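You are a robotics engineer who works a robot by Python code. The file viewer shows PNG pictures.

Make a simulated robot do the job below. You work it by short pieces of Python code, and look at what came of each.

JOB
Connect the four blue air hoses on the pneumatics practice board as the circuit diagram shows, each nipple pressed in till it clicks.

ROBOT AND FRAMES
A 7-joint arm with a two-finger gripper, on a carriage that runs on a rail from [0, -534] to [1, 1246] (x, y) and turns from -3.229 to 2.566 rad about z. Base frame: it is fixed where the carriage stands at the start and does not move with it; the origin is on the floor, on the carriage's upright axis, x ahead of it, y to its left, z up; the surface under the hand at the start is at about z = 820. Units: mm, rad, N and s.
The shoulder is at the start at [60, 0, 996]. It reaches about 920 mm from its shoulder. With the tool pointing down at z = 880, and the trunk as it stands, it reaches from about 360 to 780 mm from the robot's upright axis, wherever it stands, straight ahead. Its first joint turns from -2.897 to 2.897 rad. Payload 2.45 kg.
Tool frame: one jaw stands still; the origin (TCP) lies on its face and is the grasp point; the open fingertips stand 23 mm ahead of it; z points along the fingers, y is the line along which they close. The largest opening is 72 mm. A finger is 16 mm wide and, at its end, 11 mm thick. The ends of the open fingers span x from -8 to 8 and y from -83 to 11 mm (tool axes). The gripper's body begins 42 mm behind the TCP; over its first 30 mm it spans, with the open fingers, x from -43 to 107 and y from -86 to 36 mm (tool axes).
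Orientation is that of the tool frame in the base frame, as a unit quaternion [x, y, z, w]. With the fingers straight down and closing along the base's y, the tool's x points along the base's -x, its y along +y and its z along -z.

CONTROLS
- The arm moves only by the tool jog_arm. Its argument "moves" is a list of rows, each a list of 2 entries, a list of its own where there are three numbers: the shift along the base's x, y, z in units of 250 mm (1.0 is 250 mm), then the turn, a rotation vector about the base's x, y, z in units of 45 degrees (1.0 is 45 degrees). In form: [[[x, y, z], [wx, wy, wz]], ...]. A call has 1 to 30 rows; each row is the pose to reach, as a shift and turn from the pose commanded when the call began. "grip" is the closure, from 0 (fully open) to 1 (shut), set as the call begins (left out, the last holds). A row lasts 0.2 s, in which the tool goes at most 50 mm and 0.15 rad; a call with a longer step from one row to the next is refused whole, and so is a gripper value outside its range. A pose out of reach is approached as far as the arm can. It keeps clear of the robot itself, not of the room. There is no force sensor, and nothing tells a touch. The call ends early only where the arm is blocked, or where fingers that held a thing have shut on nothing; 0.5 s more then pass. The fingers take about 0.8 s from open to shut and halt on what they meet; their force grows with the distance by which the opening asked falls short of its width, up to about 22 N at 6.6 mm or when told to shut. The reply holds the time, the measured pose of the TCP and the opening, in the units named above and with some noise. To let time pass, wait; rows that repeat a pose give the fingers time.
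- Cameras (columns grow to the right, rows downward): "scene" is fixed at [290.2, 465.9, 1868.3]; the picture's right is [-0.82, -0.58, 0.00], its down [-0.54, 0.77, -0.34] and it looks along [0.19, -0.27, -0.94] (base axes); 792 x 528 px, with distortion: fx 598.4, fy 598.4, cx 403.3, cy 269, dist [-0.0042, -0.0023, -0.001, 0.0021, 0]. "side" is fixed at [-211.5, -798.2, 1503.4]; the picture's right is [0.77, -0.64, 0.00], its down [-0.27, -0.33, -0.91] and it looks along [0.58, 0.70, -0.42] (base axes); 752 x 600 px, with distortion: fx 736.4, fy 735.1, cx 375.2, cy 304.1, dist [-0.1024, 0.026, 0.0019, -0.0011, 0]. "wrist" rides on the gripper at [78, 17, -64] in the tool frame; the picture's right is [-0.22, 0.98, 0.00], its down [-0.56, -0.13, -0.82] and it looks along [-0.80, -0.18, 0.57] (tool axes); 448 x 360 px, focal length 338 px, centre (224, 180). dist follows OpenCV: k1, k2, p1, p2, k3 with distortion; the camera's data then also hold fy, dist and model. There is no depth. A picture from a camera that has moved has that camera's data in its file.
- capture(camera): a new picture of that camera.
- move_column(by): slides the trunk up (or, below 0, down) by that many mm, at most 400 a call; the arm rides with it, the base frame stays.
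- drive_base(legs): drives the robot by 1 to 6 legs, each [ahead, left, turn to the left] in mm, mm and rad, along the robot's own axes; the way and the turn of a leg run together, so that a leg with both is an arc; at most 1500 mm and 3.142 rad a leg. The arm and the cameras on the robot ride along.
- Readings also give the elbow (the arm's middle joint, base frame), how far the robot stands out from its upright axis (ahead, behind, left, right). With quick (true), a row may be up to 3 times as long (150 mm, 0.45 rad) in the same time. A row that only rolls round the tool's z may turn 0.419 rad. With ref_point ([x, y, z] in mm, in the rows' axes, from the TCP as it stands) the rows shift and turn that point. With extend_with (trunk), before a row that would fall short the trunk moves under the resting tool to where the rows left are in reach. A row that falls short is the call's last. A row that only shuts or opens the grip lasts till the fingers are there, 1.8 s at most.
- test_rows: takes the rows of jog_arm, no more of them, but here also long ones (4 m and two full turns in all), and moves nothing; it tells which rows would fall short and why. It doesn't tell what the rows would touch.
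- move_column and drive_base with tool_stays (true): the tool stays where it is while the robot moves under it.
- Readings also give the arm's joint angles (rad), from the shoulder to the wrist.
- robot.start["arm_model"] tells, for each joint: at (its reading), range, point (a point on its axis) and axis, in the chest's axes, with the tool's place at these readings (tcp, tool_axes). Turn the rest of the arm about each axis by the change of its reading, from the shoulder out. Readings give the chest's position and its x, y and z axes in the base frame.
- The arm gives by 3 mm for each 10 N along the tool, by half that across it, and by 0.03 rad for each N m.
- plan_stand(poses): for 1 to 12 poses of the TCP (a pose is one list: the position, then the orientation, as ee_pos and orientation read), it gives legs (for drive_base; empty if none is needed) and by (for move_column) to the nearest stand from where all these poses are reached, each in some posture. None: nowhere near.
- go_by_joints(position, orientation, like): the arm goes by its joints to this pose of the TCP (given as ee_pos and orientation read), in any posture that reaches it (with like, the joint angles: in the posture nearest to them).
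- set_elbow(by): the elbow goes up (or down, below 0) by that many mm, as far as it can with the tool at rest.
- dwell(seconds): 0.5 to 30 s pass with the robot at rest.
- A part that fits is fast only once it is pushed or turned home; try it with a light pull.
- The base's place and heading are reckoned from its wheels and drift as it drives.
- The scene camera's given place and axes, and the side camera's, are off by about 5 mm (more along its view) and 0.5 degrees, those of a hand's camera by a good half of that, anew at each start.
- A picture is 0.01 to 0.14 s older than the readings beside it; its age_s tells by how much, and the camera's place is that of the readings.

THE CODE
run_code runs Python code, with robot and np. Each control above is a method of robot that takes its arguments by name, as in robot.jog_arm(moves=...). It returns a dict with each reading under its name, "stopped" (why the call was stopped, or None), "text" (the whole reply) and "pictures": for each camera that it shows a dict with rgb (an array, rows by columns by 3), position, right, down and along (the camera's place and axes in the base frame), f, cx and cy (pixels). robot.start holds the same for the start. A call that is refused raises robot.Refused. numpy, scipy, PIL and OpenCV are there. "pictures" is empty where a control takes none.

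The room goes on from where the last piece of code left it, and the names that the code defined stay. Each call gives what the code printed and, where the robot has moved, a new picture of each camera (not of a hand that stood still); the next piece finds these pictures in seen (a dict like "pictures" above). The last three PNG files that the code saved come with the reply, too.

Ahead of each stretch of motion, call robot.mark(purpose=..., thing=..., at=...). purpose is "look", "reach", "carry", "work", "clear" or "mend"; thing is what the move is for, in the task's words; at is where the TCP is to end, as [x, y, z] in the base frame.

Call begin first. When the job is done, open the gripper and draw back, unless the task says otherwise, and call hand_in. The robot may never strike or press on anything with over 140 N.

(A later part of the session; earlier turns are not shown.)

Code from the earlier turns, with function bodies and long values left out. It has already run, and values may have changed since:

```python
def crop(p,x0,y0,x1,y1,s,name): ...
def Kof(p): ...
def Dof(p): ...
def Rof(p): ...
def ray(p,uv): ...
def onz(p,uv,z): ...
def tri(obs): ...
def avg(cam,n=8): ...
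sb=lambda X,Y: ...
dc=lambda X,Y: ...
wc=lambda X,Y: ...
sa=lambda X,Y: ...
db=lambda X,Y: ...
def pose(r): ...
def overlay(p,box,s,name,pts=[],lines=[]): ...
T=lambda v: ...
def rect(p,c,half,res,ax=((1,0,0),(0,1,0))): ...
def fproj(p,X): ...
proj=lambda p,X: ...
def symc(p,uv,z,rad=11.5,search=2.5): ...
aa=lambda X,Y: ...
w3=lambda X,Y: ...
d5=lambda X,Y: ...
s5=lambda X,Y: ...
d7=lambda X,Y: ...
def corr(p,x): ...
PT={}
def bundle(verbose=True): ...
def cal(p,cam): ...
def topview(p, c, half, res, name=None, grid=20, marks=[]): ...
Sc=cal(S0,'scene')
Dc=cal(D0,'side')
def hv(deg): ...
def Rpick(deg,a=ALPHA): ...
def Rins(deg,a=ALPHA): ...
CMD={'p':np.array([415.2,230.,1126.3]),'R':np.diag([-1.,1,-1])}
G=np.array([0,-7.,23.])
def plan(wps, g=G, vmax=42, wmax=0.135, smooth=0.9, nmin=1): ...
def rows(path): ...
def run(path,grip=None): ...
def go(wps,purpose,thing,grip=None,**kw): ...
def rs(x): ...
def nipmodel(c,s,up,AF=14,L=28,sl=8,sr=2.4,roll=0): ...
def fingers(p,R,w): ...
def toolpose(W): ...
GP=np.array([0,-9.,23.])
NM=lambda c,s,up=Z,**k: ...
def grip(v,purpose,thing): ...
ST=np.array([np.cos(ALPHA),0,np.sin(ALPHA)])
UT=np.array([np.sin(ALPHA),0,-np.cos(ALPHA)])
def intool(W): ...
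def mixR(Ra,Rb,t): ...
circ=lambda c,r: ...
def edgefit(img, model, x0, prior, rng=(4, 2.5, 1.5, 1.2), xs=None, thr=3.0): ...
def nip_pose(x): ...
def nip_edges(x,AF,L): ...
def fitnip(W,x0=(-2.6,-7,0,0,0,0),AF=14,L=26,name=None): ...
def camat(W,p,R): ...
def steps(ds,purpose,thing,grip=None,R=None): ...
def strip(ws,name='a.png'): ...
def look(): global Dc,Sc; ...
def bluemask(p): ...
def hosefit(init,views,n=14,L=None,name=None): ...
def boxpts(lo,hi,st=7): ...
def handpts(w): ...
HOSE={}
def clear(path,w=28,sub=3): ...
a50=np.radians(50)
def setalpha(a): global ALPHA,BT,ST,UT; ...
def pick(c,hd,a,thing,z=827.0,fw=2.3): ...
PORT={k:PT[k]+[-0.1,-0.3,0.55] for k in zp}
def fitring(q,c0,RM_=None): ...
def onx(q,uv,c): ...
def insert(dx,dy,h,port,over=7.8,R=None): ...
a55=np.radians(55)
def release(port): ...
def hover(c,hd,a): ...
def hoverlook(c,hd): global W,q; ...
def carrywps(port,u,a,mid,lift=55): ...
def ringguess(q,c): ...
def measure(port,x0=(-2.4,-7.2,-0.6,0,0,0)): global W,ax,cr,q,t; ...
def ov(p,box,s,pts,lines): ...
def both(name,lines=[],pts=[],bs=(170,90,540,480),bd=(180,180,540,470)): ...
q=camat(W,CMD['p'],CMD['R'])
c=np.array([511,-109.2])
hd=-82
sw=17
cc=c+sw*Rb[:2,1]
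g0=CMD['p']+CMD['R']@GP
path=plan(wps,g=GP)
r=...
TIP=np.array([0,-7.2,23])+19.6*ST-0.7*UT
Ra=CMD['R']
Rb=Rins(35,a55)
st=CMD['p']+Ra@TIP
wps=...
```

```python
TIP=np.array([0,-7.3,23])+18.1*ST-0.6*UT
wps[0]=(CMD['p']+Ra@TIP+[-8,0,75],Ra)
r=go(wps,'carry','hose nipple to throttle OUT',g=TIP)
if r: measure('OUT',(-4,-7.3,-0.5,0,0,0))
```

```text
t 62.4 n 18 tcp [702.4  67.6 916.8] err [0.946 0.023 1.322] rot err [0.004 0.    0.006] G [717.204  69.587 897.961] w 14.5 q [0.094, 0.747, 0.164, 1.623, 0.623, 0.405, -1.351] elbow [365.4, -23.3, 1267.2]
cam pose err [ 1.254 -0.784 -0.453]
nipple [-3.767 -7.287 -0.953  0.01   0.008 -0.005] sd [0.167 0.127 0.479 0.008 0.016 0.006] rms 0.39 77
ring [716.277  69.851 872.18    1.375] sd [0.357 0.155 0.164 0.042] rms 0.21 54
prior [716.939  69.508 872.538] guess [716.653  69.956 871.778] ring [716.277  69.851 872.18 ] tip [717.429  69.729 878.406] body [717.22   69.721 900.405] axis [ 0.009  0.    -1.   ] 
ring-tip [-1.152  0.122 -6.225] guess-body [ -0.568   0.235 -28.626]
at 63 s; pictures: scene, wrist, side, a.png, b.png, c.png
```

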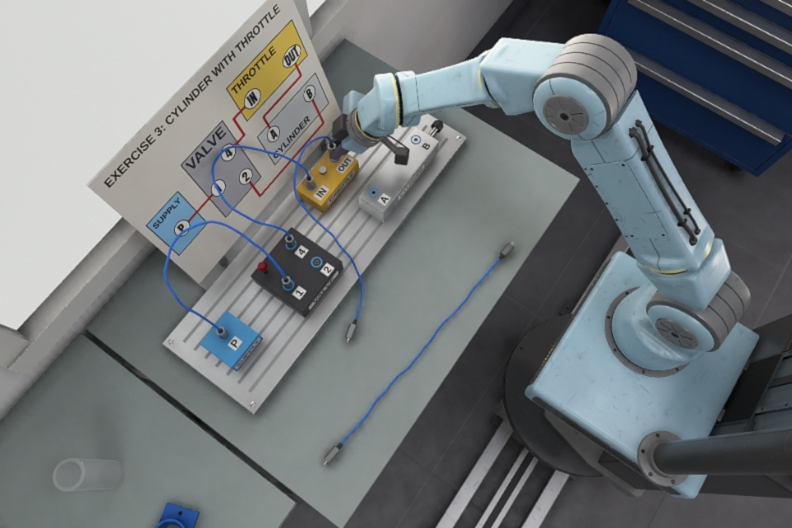

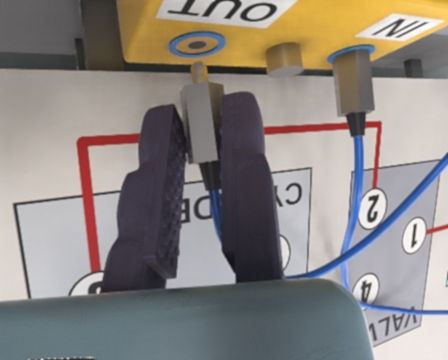

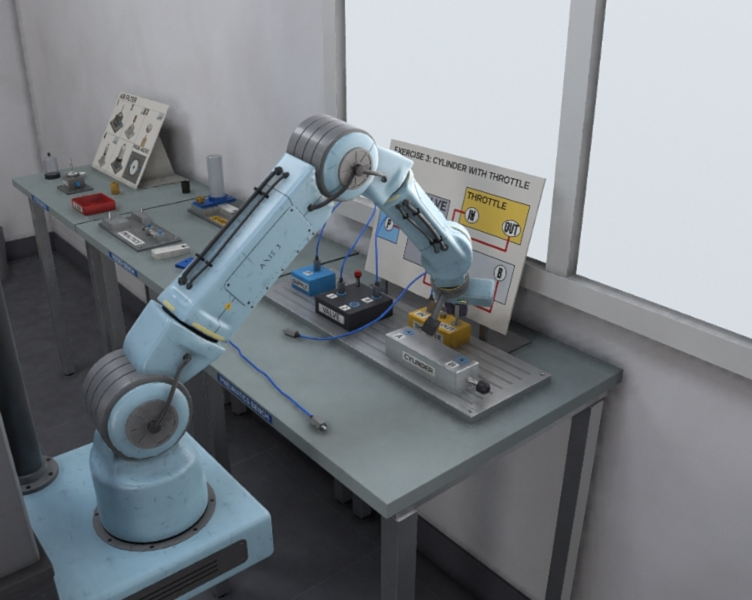

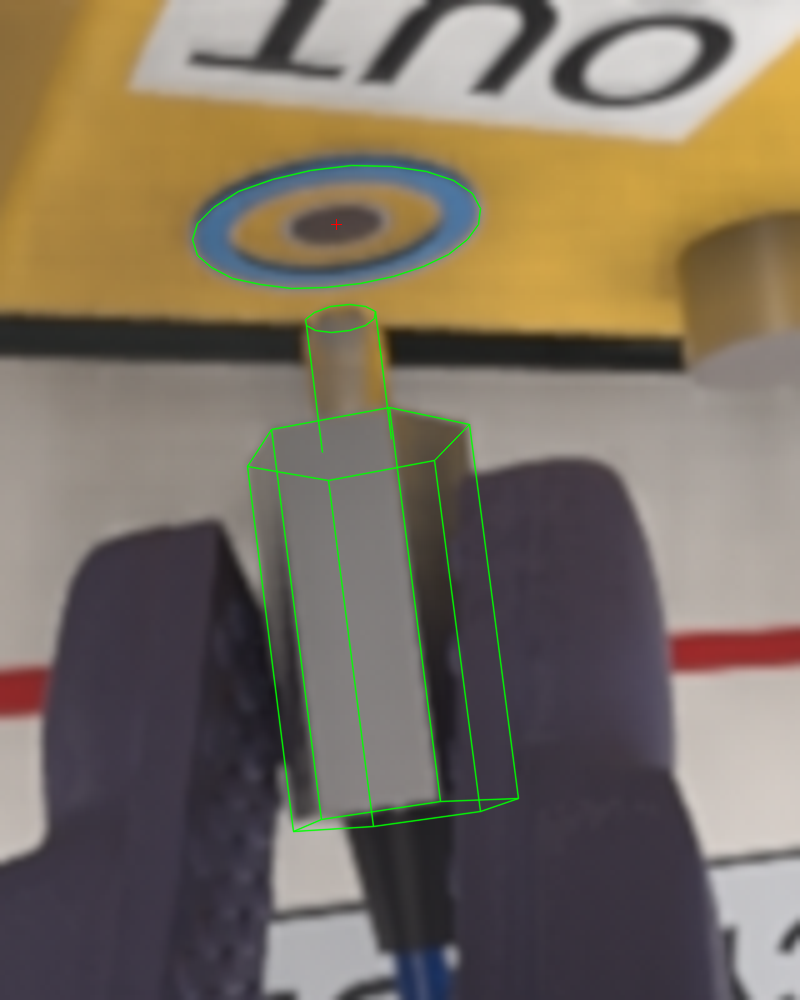

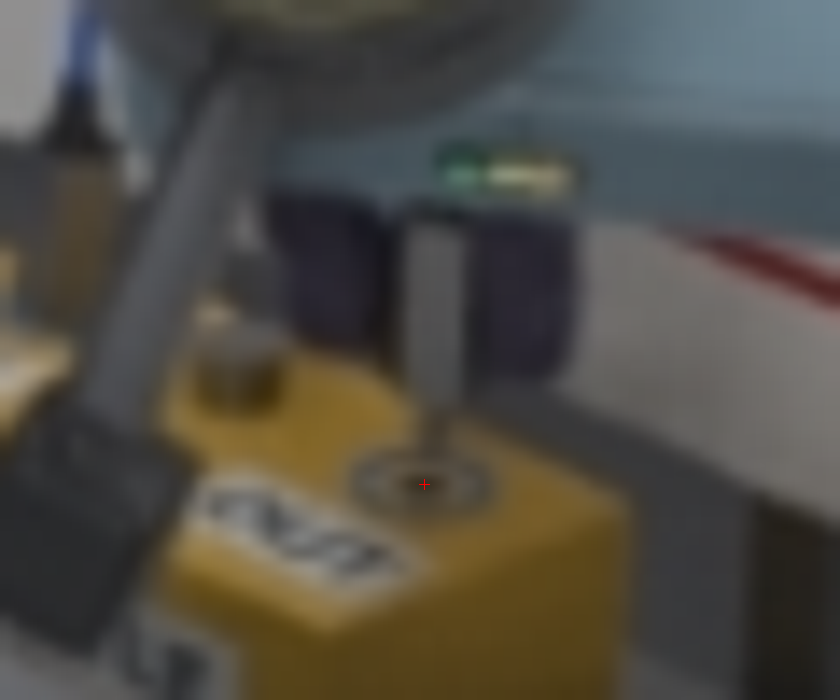

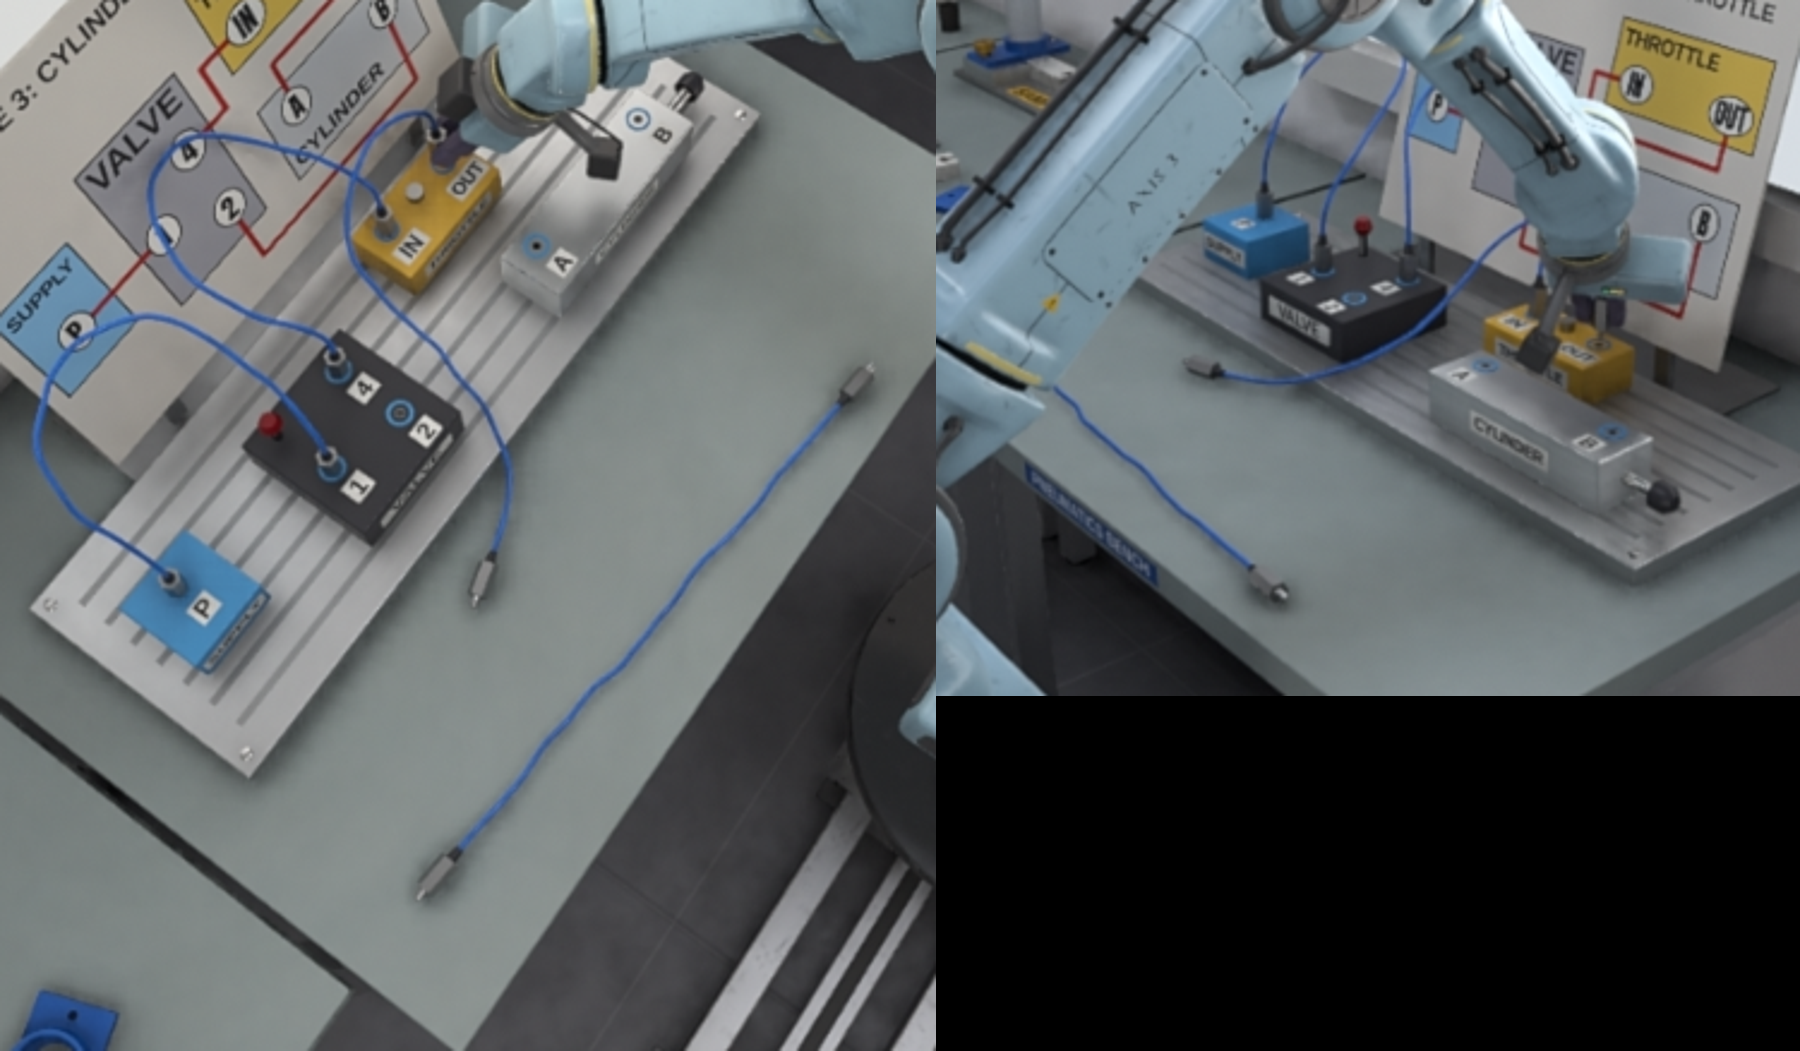

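```python
insert(-1.15,0.3,6.3,'throttle OUT')
look()
HOSE['h4']=hosefit([PT['OUT']+[0,0,35],onz(Sc,(310,141),945),onz(Sc,(296,175),930),onz(Sc,(307,212),890),onz(Sc,(335,238),855),onz(Sc,(362,285),828),onz(Sc,(356,318),827)],[Sc,Dc])
both('b.png',[HOSE['h4']])
topview(Sc,[495,310,827.5],(50,50),0.125,'c.png',grid=10)
```

```text
t 64.2 n 7 tcp [699.5  67.9 900.9] err [-0.804  0.023  8.522] rot err [ 0.004 -0.011  0.003] G [714.519  69.85  882.229] w 14.5 q [0.127, 0.777, 0.216, 1.641, 0.654, 0.339, -1.379] elbow [368.9, -32.8, 1258.4]
expected seat 900.1780058007494 pressed 900.954632871664
t 64.9 n 2 tcp [700.   67.9 901.2] err [-0.304  0.023 -1.978] rot err [0.003 0.005 0.004] G [714.725  69.843 882.295] w 14.5 q [0.112, 0.771, 0.192, 1.634, 0.635, 0.367, -1.363] elbow [371.1, -26.9, 1261.7]
pulled 901.0525731881594 cmd 903.1780058007492
length 421.0
[[717.0, 70.0, 907.0], [737.0, 107.0, 938.0], [726.0, 153.0, 942.0], [713.0, 186.0, 924.0], [695.0, 198.0, 901.0], [671.0, 200.0, 882.0], [650.0, 199.0, 869.0], [628.0, 200.0, 859.0], [607.0, 204.0, 852.0], [587.0, 208.0, 847.0], [567.0, 214.0, 843.0], [549.0, 224.0, 838.0], [533.0, 236.0, 834.0], [521.0, 253.0, 831.0], [513.0, 272.0, 829.0]]
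at 65 s; pictures: scene, wrist, side, a.png, b.png, c.png
```

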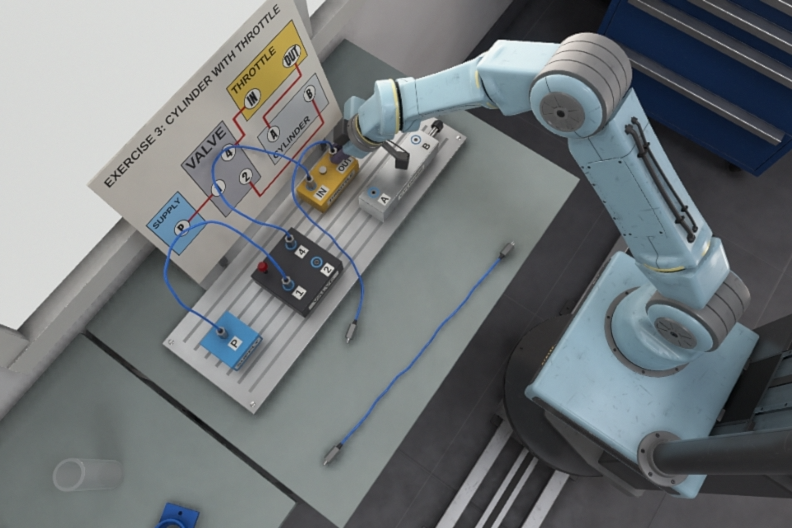

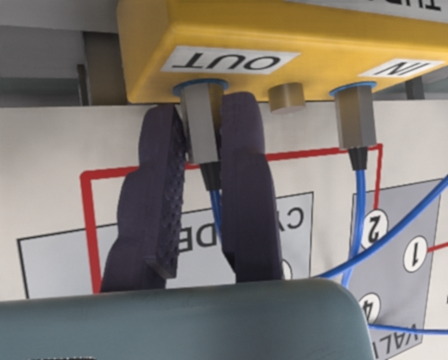

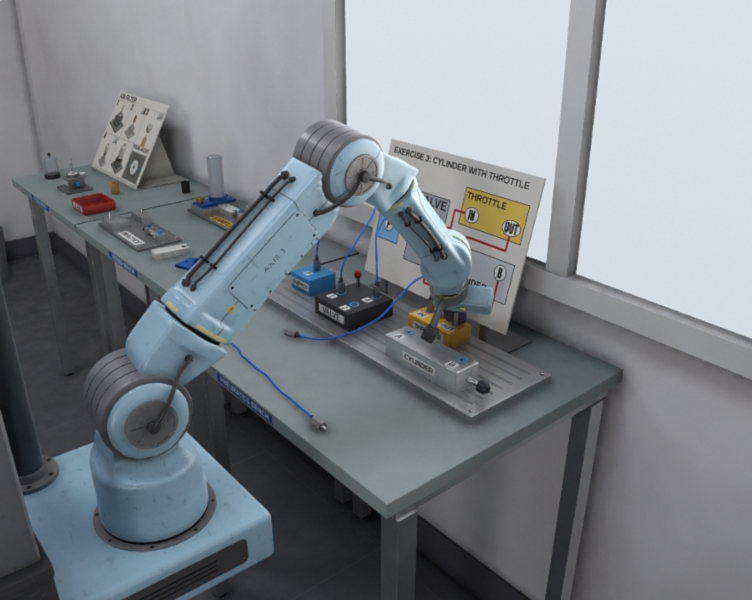

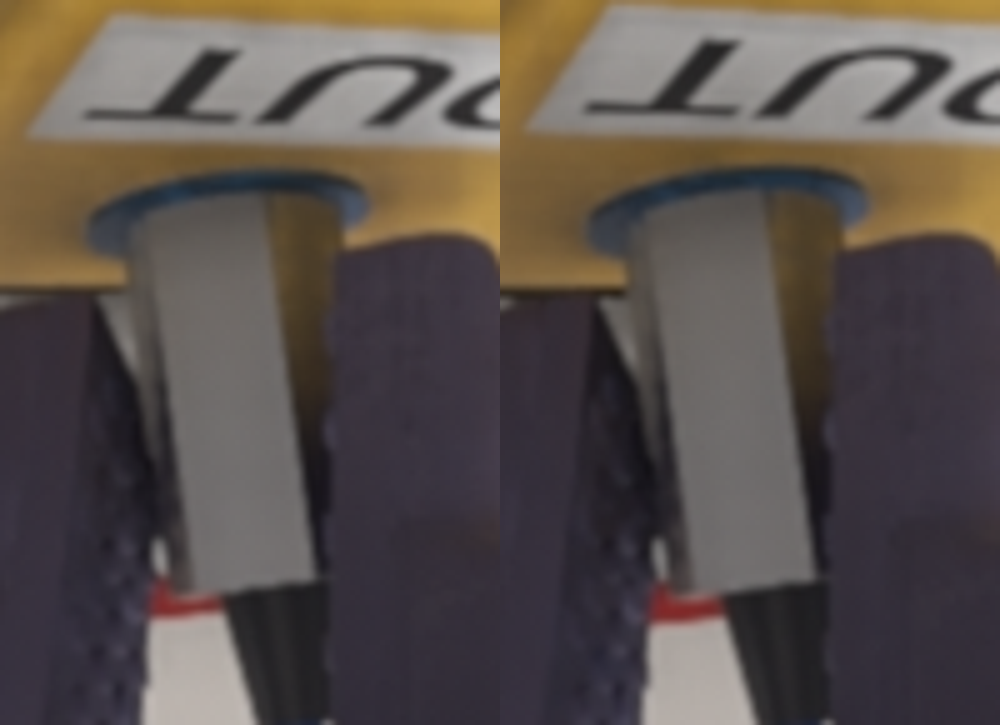

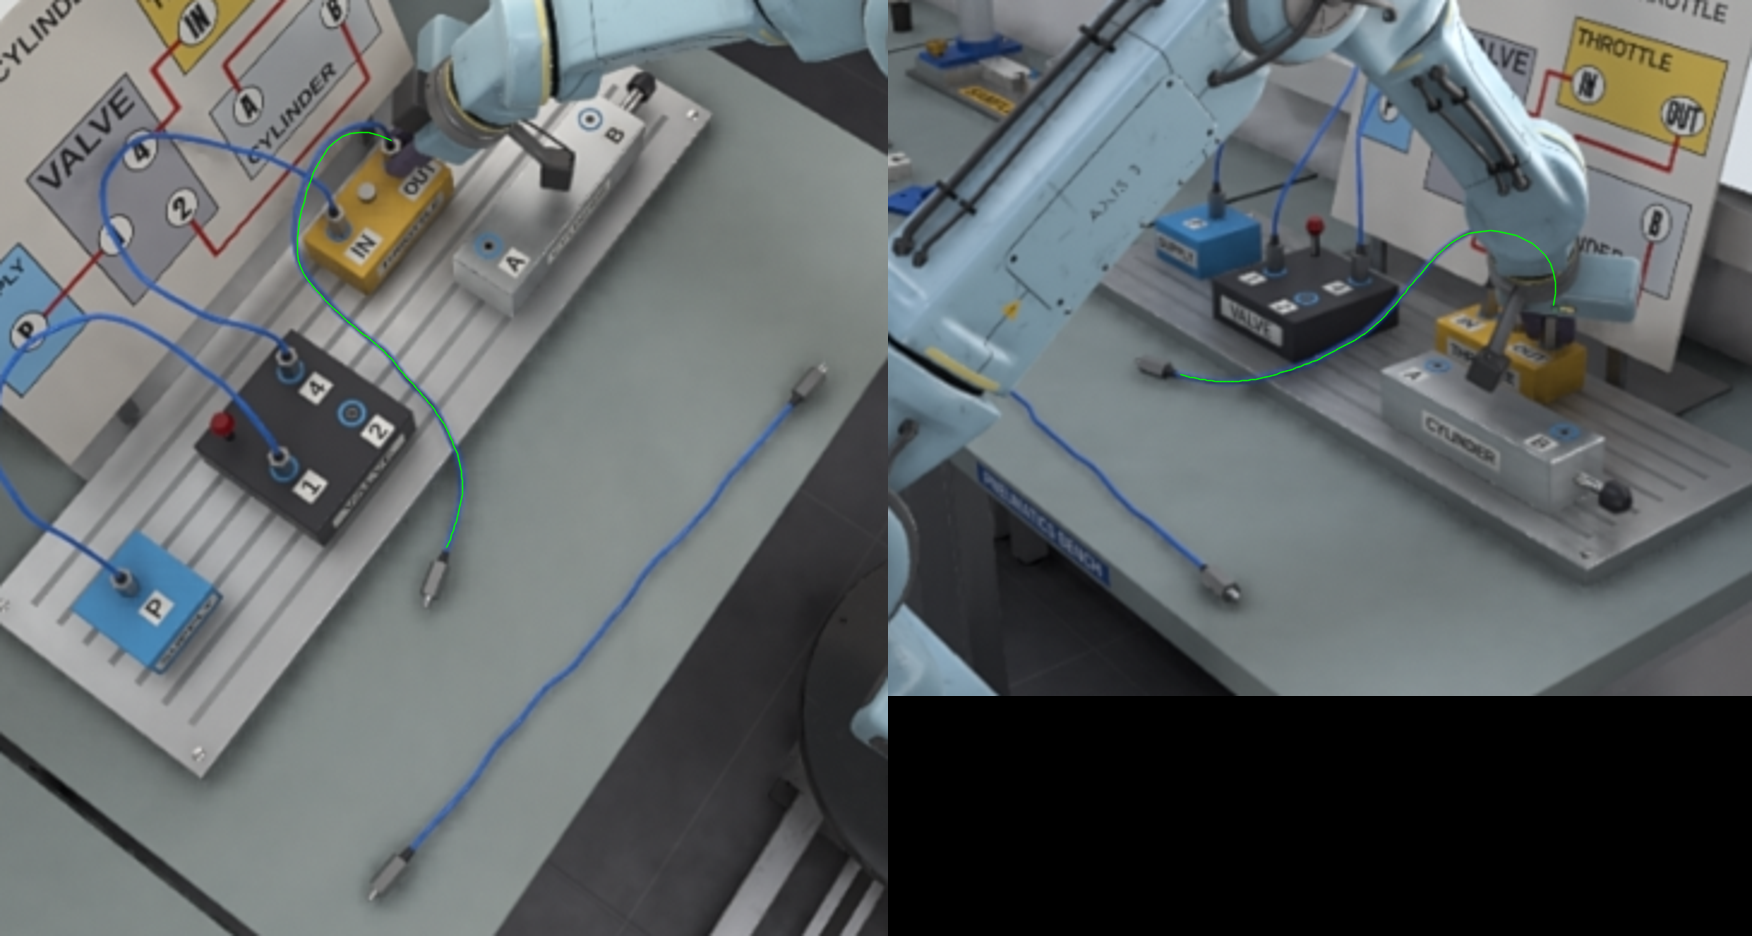

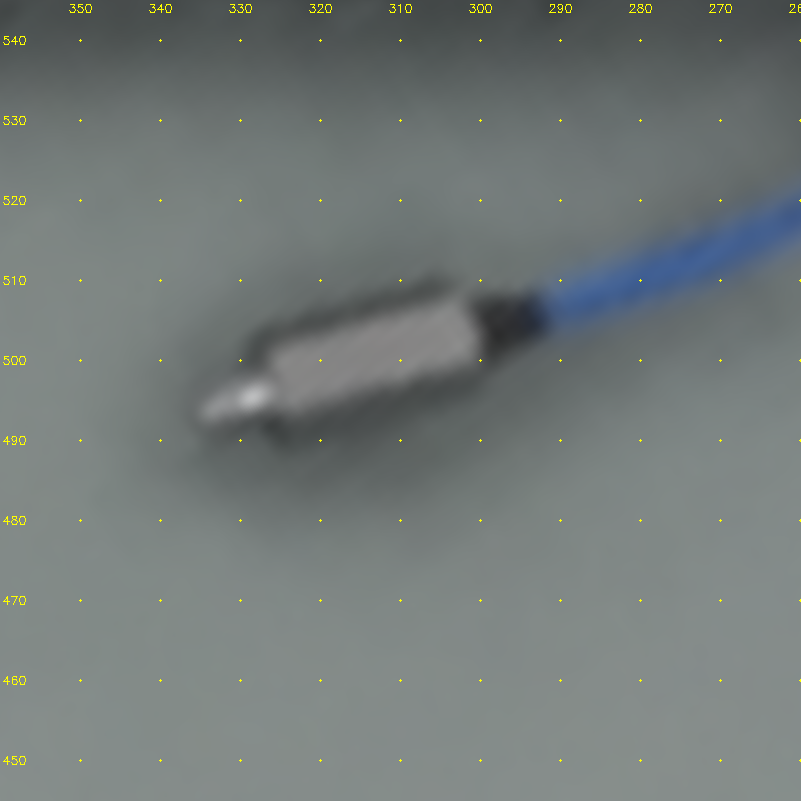

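```python
c=np.array([499.3,313.8]);hd=106
for ad in(50,47,45):
    a=np.radians(ad);Rb=Rpick(hd,a);print(ad,end=' ');clear([(np.r_[c,827]+2.3*hv(hd)-Rb@GP,Rb)])
    Ri=Rins(20,a);print('   A',end=' ');clear([(PORT['A']+[0,0,10.5]-Ri@G,Ri)],27)
g0=CMD['p']+CMD['R']@GP;Ra=CMD['R'];Rb=Rpick(hd,a50)
wps=[(g0-Ra[:,2]*55+4*Ra[:,1],Ra),([560,130,965],mixR(Ra,Rb,.4)),([495,305,910],mixR(Ra,Rb,.97)),hover(c,hd,a50)]
path=plan(wps,g=GP);clear(path)
```

```text
50 1 rows; {'board': (10.1, 'conn', 0), 'valve': (13.5, 'body', 0), 'h4': (8.6, 'conn', 0), 'table': (26.1, 'conn', 0), 'table/f': (0.9, 'fing', 0), 'board/f': (19.8, 'fing', 0), 'h4/f': (10.3, 'fing', 0)}
   A 1 rows; {'cyl/f': (5.4, 'fing', 0)}
47 1 rows; {'board': (14.8, 'conn', 0), 'valve': (14.2, 'body', 0), 'h4': (13.3, 'conn', 0), 'table/f': (1.1, 'fing', 0), 'board/f': (20.4, 'fing', 0), 'h4/f': (11.1, 'fing', 0)}
   A 1 rows; {'cyl/f': (5.1, 'fing', 0)}
45 1 rows; {'board': (17.9, 'conn', 0), 'valve': (15.0, 'body', 0), 'h4': (16.4, 'conn', 0), 'table/f': (1.3, 'fing', 0), 'board/f': (20.8, 'fing', 0), 'h4/f': (11.7, 'fing', 0)}
   A 1 rows; {'cyl/f': (4.9, 'fing', 0)}
19 rows; {'throttle/f': (12.9, 'fing', 0), 'knob/f': (18.5, 'fing', 0), 'h4/f': (9.0, 'fing', 0), 'cyl': (21.7, 'cam', 0), 'valve': (16.7, 'body', 18), 'table/f': (29.3, 'fing', 18), 'board/f': (25.6, 'fing', 18)}
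at 65 s; pictures: none, as the robot has not moved
```

```python
if release('throttle OUT'):
    r=go(wps,'reach','second nipple of the hose, for cylinder port A',g=GP)
    if r: hoverlook(c,hd)
```

```text
t 65.5 n 2 tcp [701.1  68.8 902.3] err [1.198 0.35  1.622] rot err [ 0.005 -0.001  0.002] G [715.938  70.763 883.486] w 27.2 q [0.122, 0.771, 0.206, 1.637, 0.644, 0.356, -1.37] elbow [370.4, -30.0, 1259.0]
t 69.8 n 19 tcp [515.1 302.1 871.1] err [-0.919 -0.558  0.916] rot err [-0.001  0.002  0.002] G [503.458 317.066 856.319] w 27.2 q [-0.476, 0.829, -0.211, 1.778, 0.944, 1.283, 0.278] elbow [350.5, 144.2, 1241.5]
[ 0.668 -0.51   0.889]
at 70 s; pictures: scene, wrist, side, a.png
```

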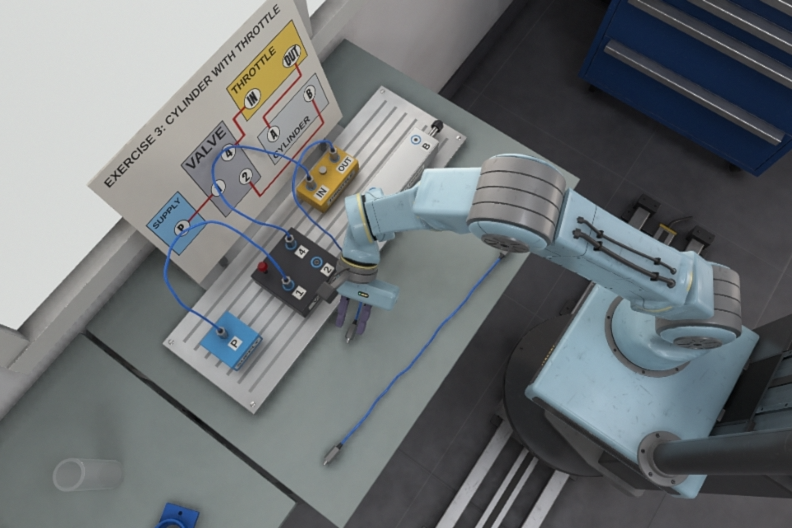

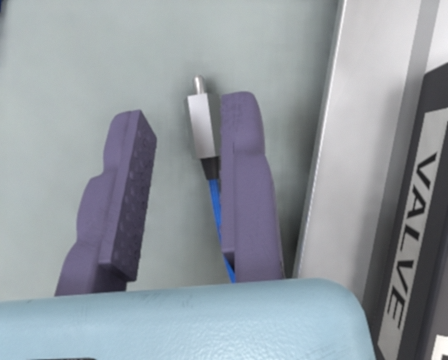

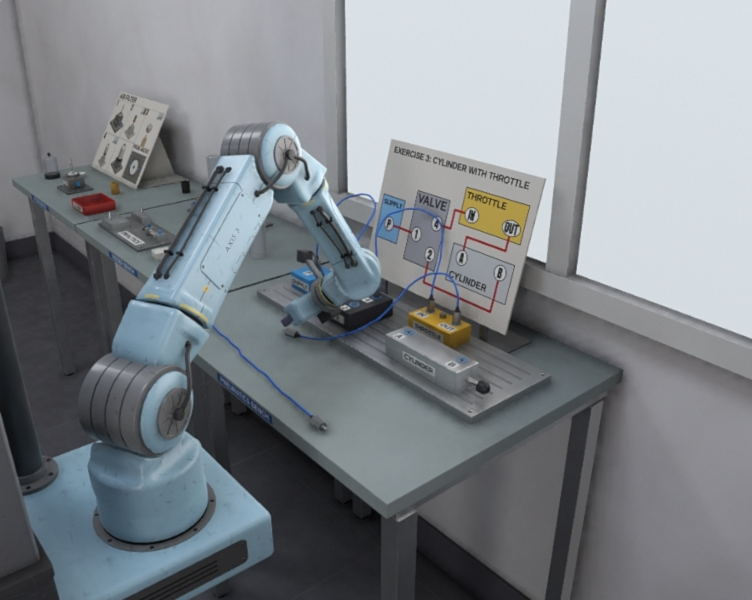

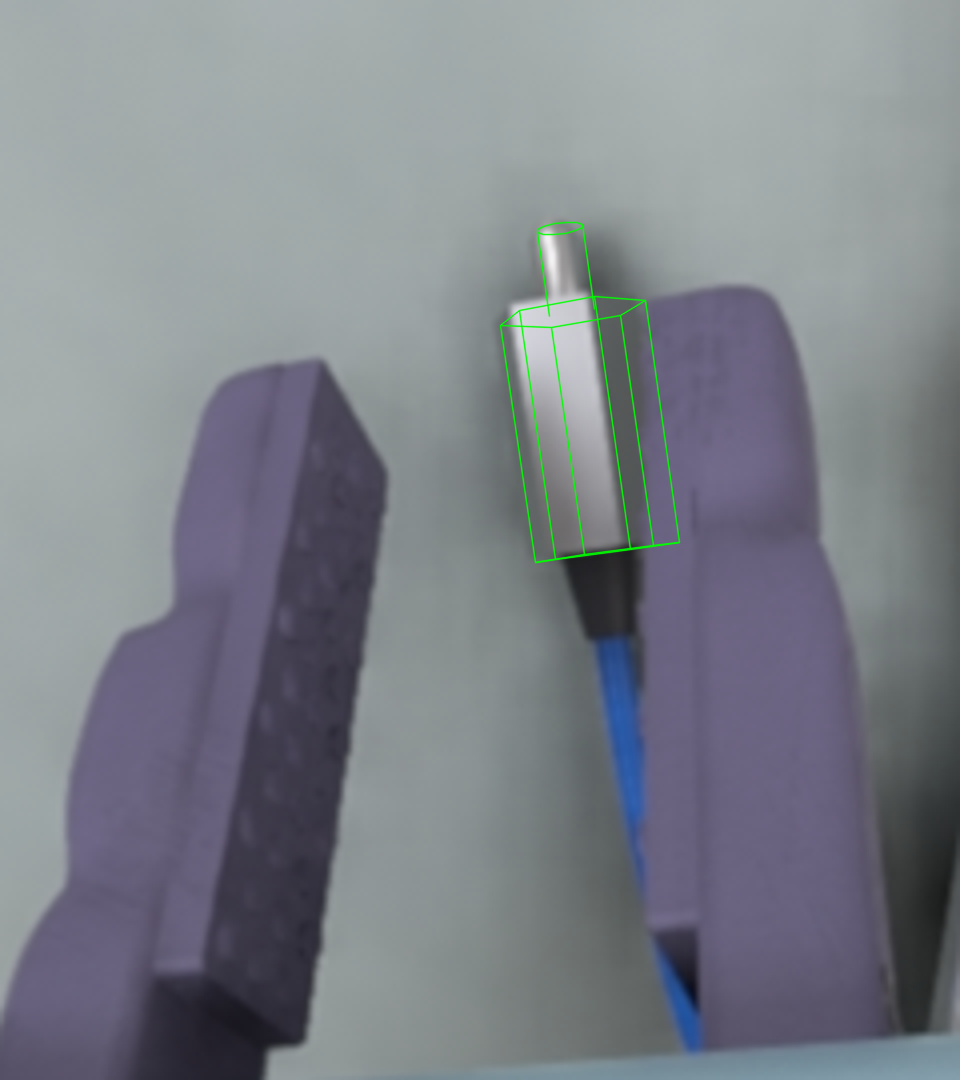

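```python
WA,t,ax=pick(c+[-0.4,0.2],106.5,a50,'second nipple of the hose, for cylinder port A',z=827.0)
TIP=np.array([0,-7.3,23])+19.6*ST-0.3*UT
del HOSE['h4']
wps=carrywps('A',20,a50,[([510,215,975],.75),([570,100,975],.98)])
clear(plan(wps,g=TIP),15)
```

```text
t 70.6 n 2 tcp [511.9 301.8 842.3] err [ 0.02  -0.068  0.516] rot err [-0.001 -0.001  0.003] G [500.157 316.648 827.48 ] w 27.2 q [-0.466, 0.878, -0.192, 1.789, 0.981, 1.255, 0.222] elbow [362.6, 145.3, 1227.8]
t 71.3 n 1 tcp [511.9 301.7 842.1] err [ 0.02  -0.168  0.316] rot err [-0.001 -0.001  0.003] G [500.157 316.548 827.28 ] w 15.0 q [-0.466, 0.878, -0.192, 1.789, 0.981, 1.255, 0.222] elbow [362.6, 145.3, 1227.8]
nipple [-2.868 -7.093  0.715  0.016  0.041 -0.001] sd [0.13  0.12  0.434 0.008 0.018 0.006] rms 0.32 70
20 rows; {'board': (17.6, 'conn', 0), 'valve': (13.2, 'body', 0), 'table/f': (8.1, 'fing', 0), 'board/f': (21.9, 'fing', 0), 'cyl/f': (20.5, 'fing', 19)}
at 71 s; pictures: scene, wrist, side, a.png
```

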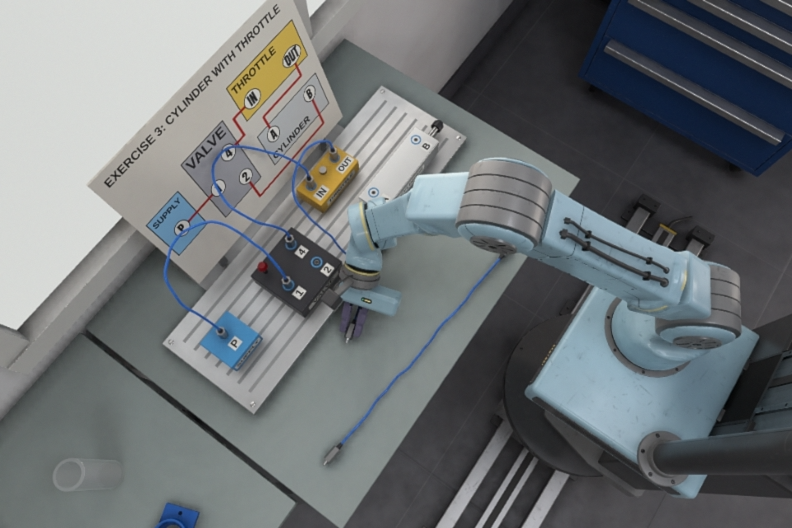

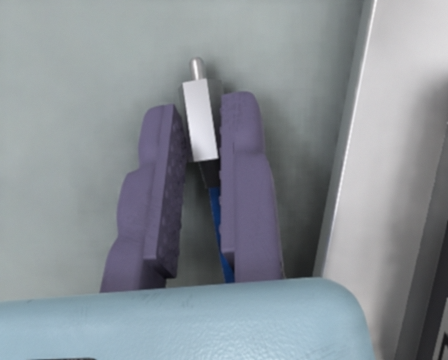

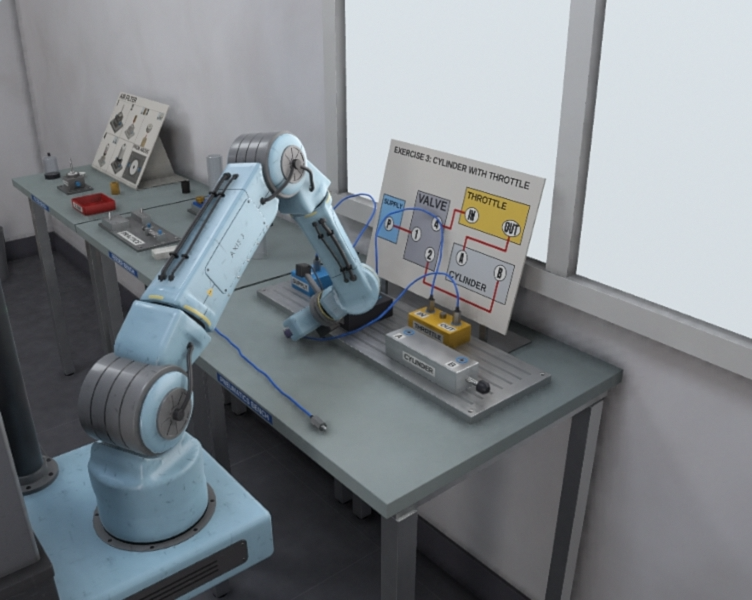

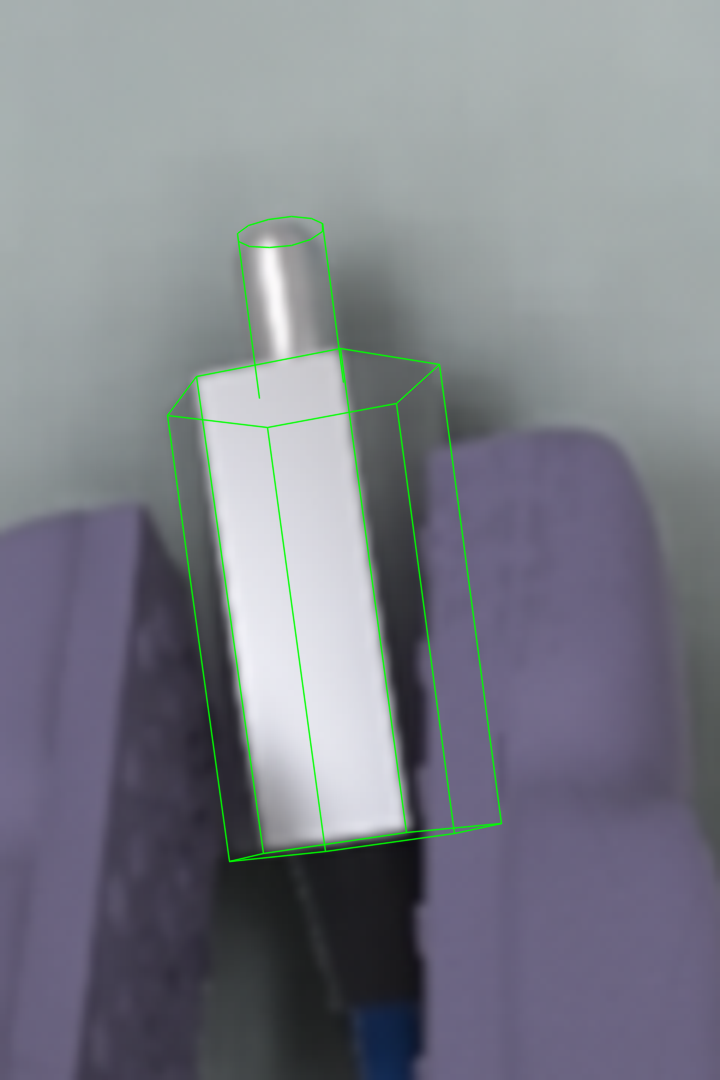

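```python
r=go(wps,'carry','hose nipple to cylinder port A',g=TIP)
if r: measure('A',(-2.6,-7.3,-0.3,0,0,0))
```

```text
t 76.1 n 20 tcp [594.5  91.7 924.7] err [-0.595  1.32   0.957] rot err [ 0.004  0.001 -0.001] G [610.772  90.224 907.063] w 15.0 q [0.332, 0.6, 0.588, 2.107, 0.717, -0.253, -0.916] elbow [306.7, -62.0, 1314.9]
cam pose err [-0.771  0.061 -0.06 ]
nipple [-2.867 -7.236  0.389 -0.009  0.054 -0.003] sd [0.128 0.119 0.445 0.009 0.017 0.006] rms 0.41 75
ring [611.838  88.322 880.112   1.257] sd [0.392 0.062 0.133 0.037] rms 0.15 54
prior [611.766  88.68  880.524] guess [611.767  88.248 879.803] ring [611.838  88.322 880.112] tip [612.226  88.85  887.022] body [611.097  88.504 908.991] axis [ 0.051  0.016 -0.999] 
ring-tip [-0.388 -0.528 -6.91 ] guess-body [  0.67   -0.256 -29.187]
at 76 s; pictures: scene, wrist, side, a.png, b.png, c.png
```

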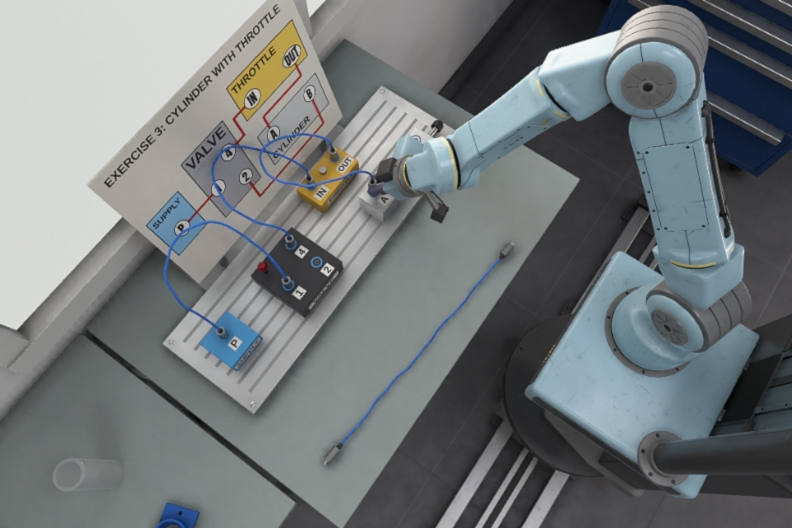

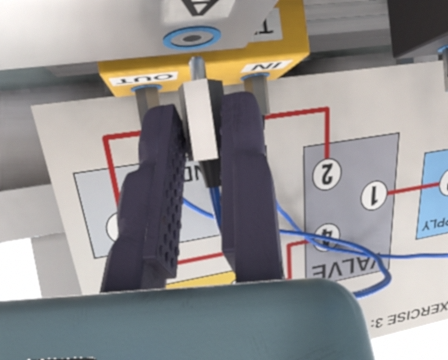

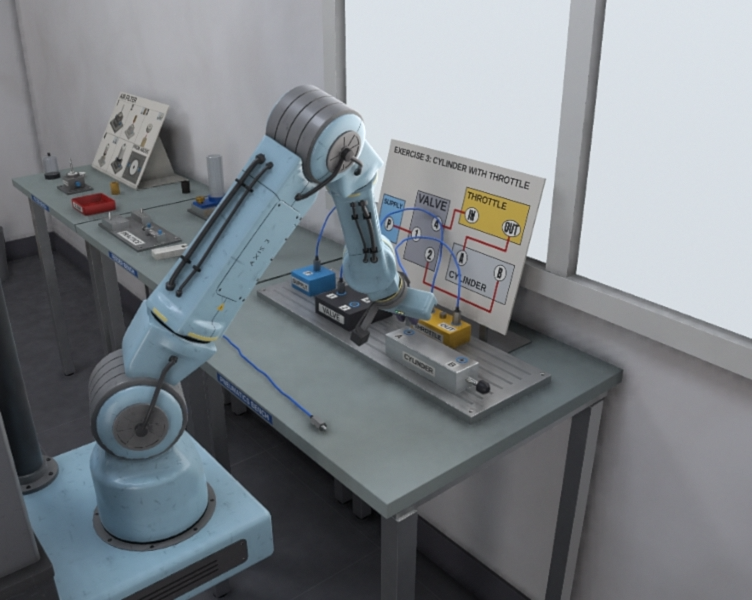

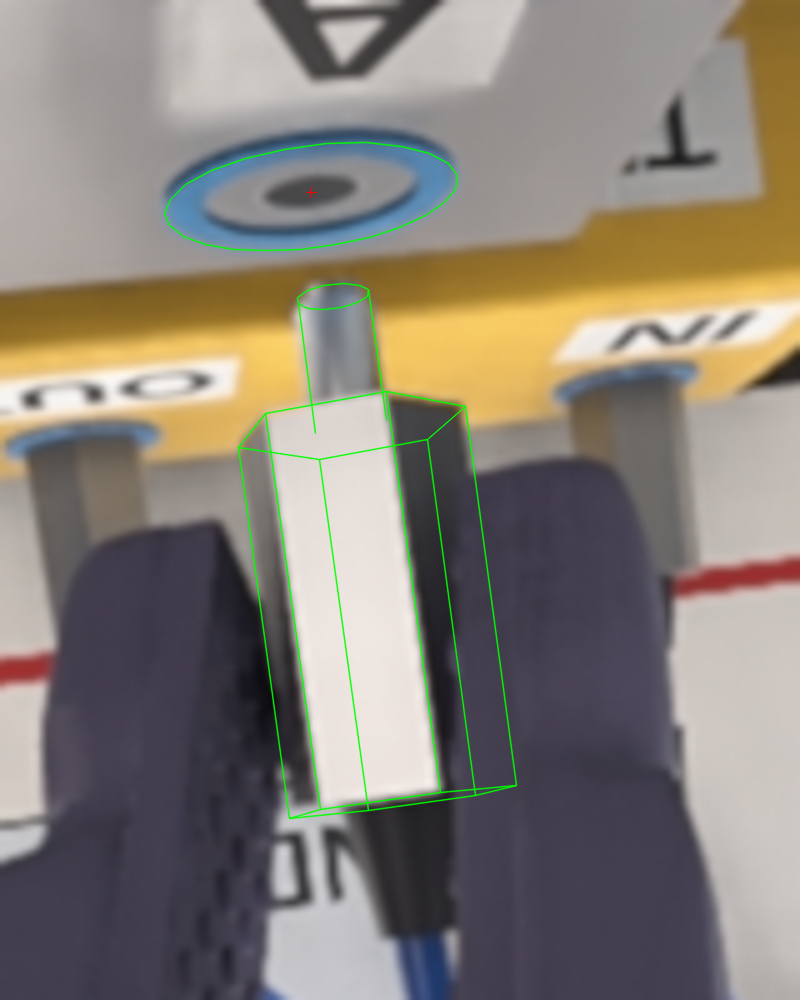

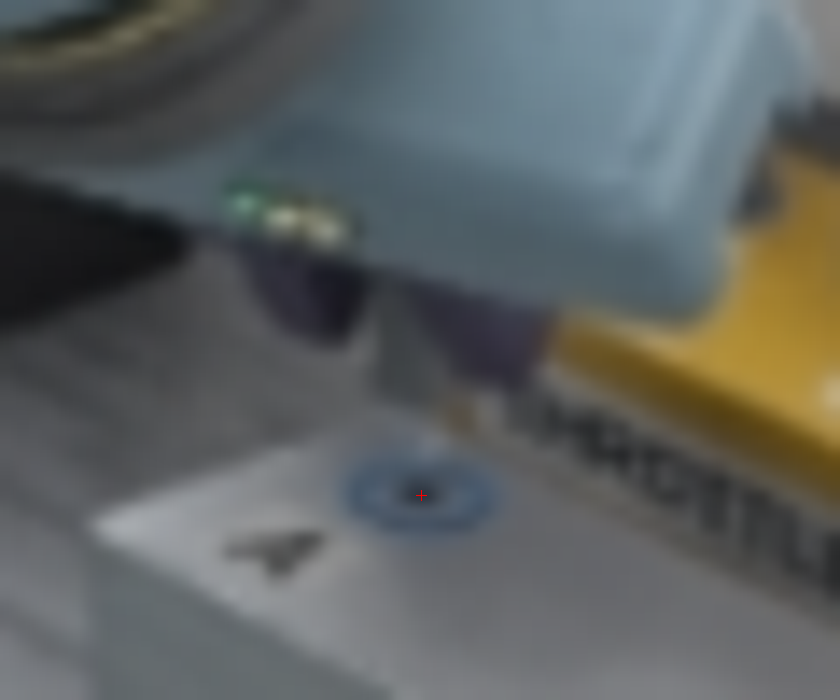

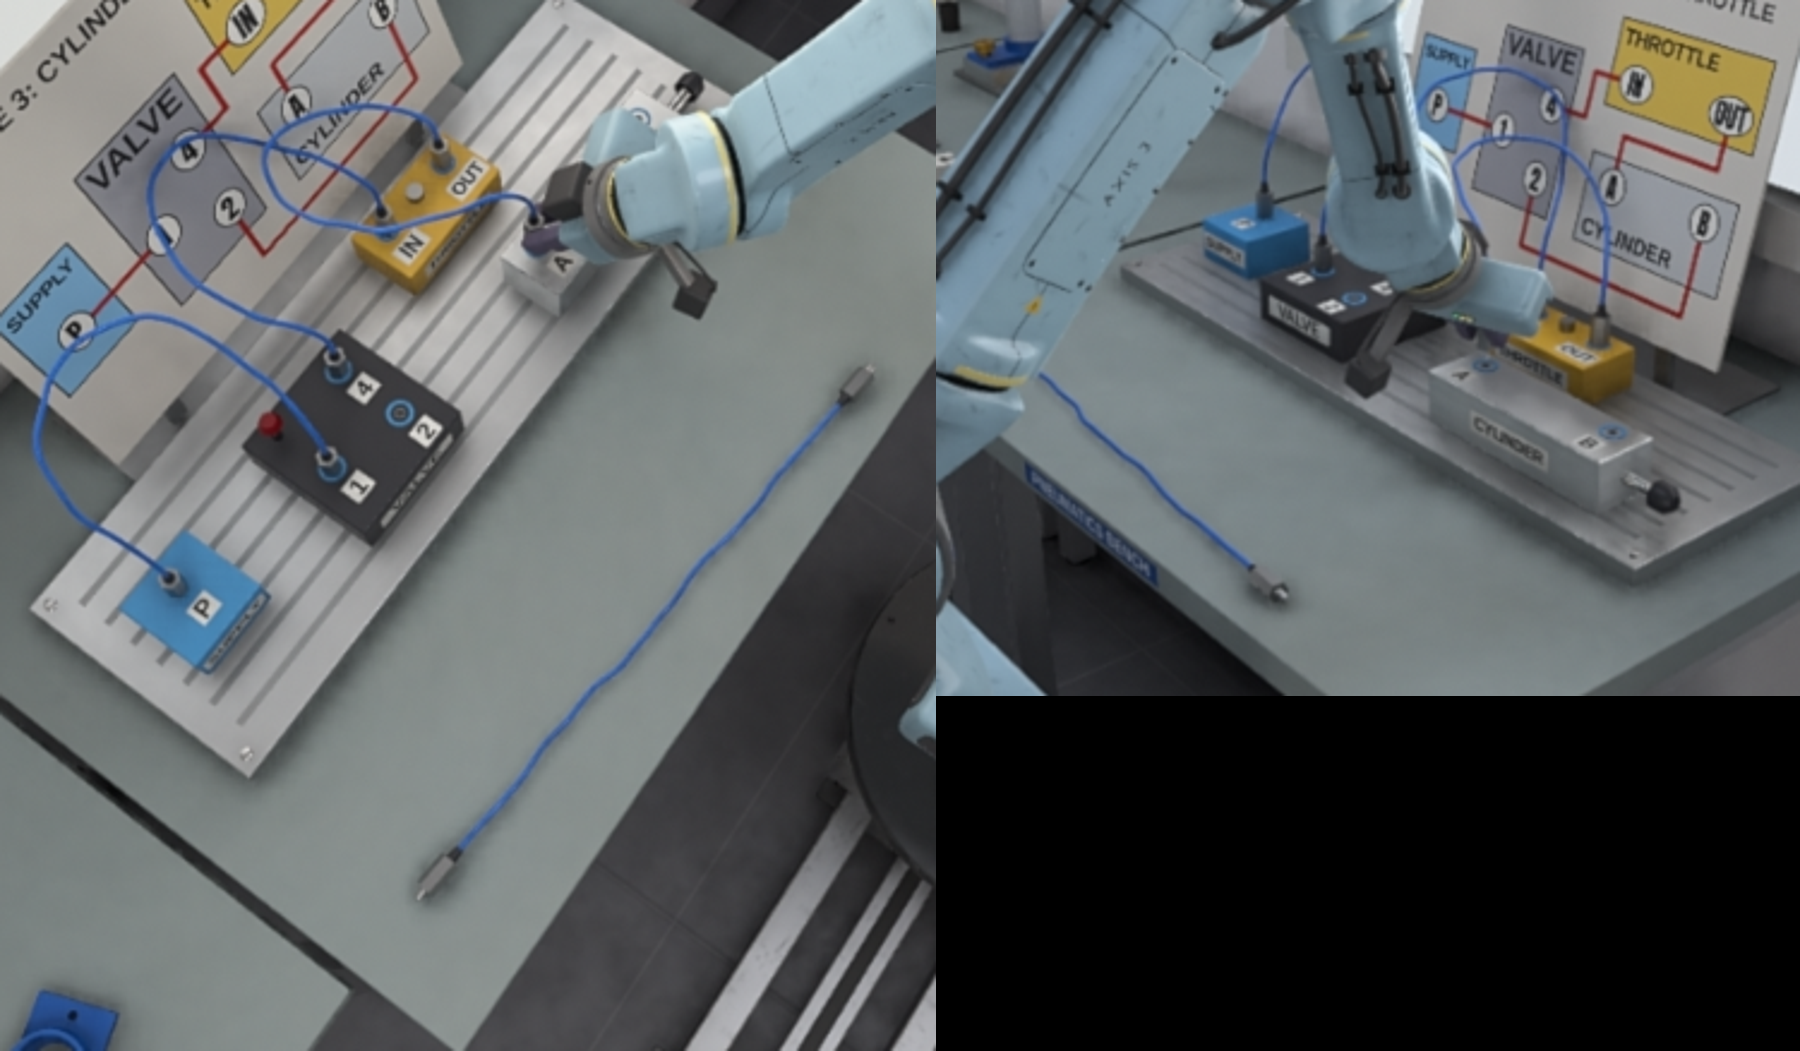

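```python
insert(-0.15,-0.4,6.7,'cylinder port A')
look()
HOSE['h4']=hosefit([PT['OUT']+[0,0,35],tri([(Sc,(295,134)),(Dc,(452,260))])[0],tri([(Sc,(262,162)),(Dc,(408,240))])[0],onz(Sc,(300,187),985),onz(Sc,(350,176),945),PT['A']+[0,0,35]],[Sc,Dc])
both('b.png',[HOSE['h4']])
topview(Sc,[355,20,827.5],(50,50),0.125,'c.png',grid=10)
```

```text
t 77.9 n 7 tcp [594.6  91.2 908.6] err [-0.345  1.22   8.357] rot err [ 0.002 -0.015 -0.001] G [611.148  89.703 891.224] w 15.0 q [0.36, 0.654, 0.628, 2.121, 0.682, -0.335, -0.873] elbow [322.5, -74.2, 1300.6]
expected seat 908.0429466876625 pressed 908.5646173204987
t 78.5 n 2 tcp [594.5  91.1 908.4] err [-0.445  1.12  -2.643] rot err [0.006 0.005 0.002] G [610.702  89.722 890.691] w 14.5 q [0.347, 0.641, 0.606, 2.112, 0.689, -0.291, -0.888] elbow [320.1, -69.8, 1300.3]
pulled 907.9586564834865 cmd 911.0429466876625
length 435.0
[[717.0, 70.0, 907.0], [727.0, 76.0, 934.0], [741.0, 90.0, 954.0], [753.0, 111.0, 969.0], [763.0, 134.0, 980.0], [769.0, 159.0, 988.0], [766.0, 184.0, 992.0], [751.0, 205.0, 993.0], [727.0, 214.0, 991.0], [702.0, 212.0, 989.0], [677.0, 201.0, 985.0], [657.0, 182.0, 983.0], [642.0, 156.0, 978.0], [631.0, 126.0, 968.0], [621.0, 99.0, 948.0]]
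at 79 s; pictures: scene, wrist, side, a.png, b.png, c.png
```

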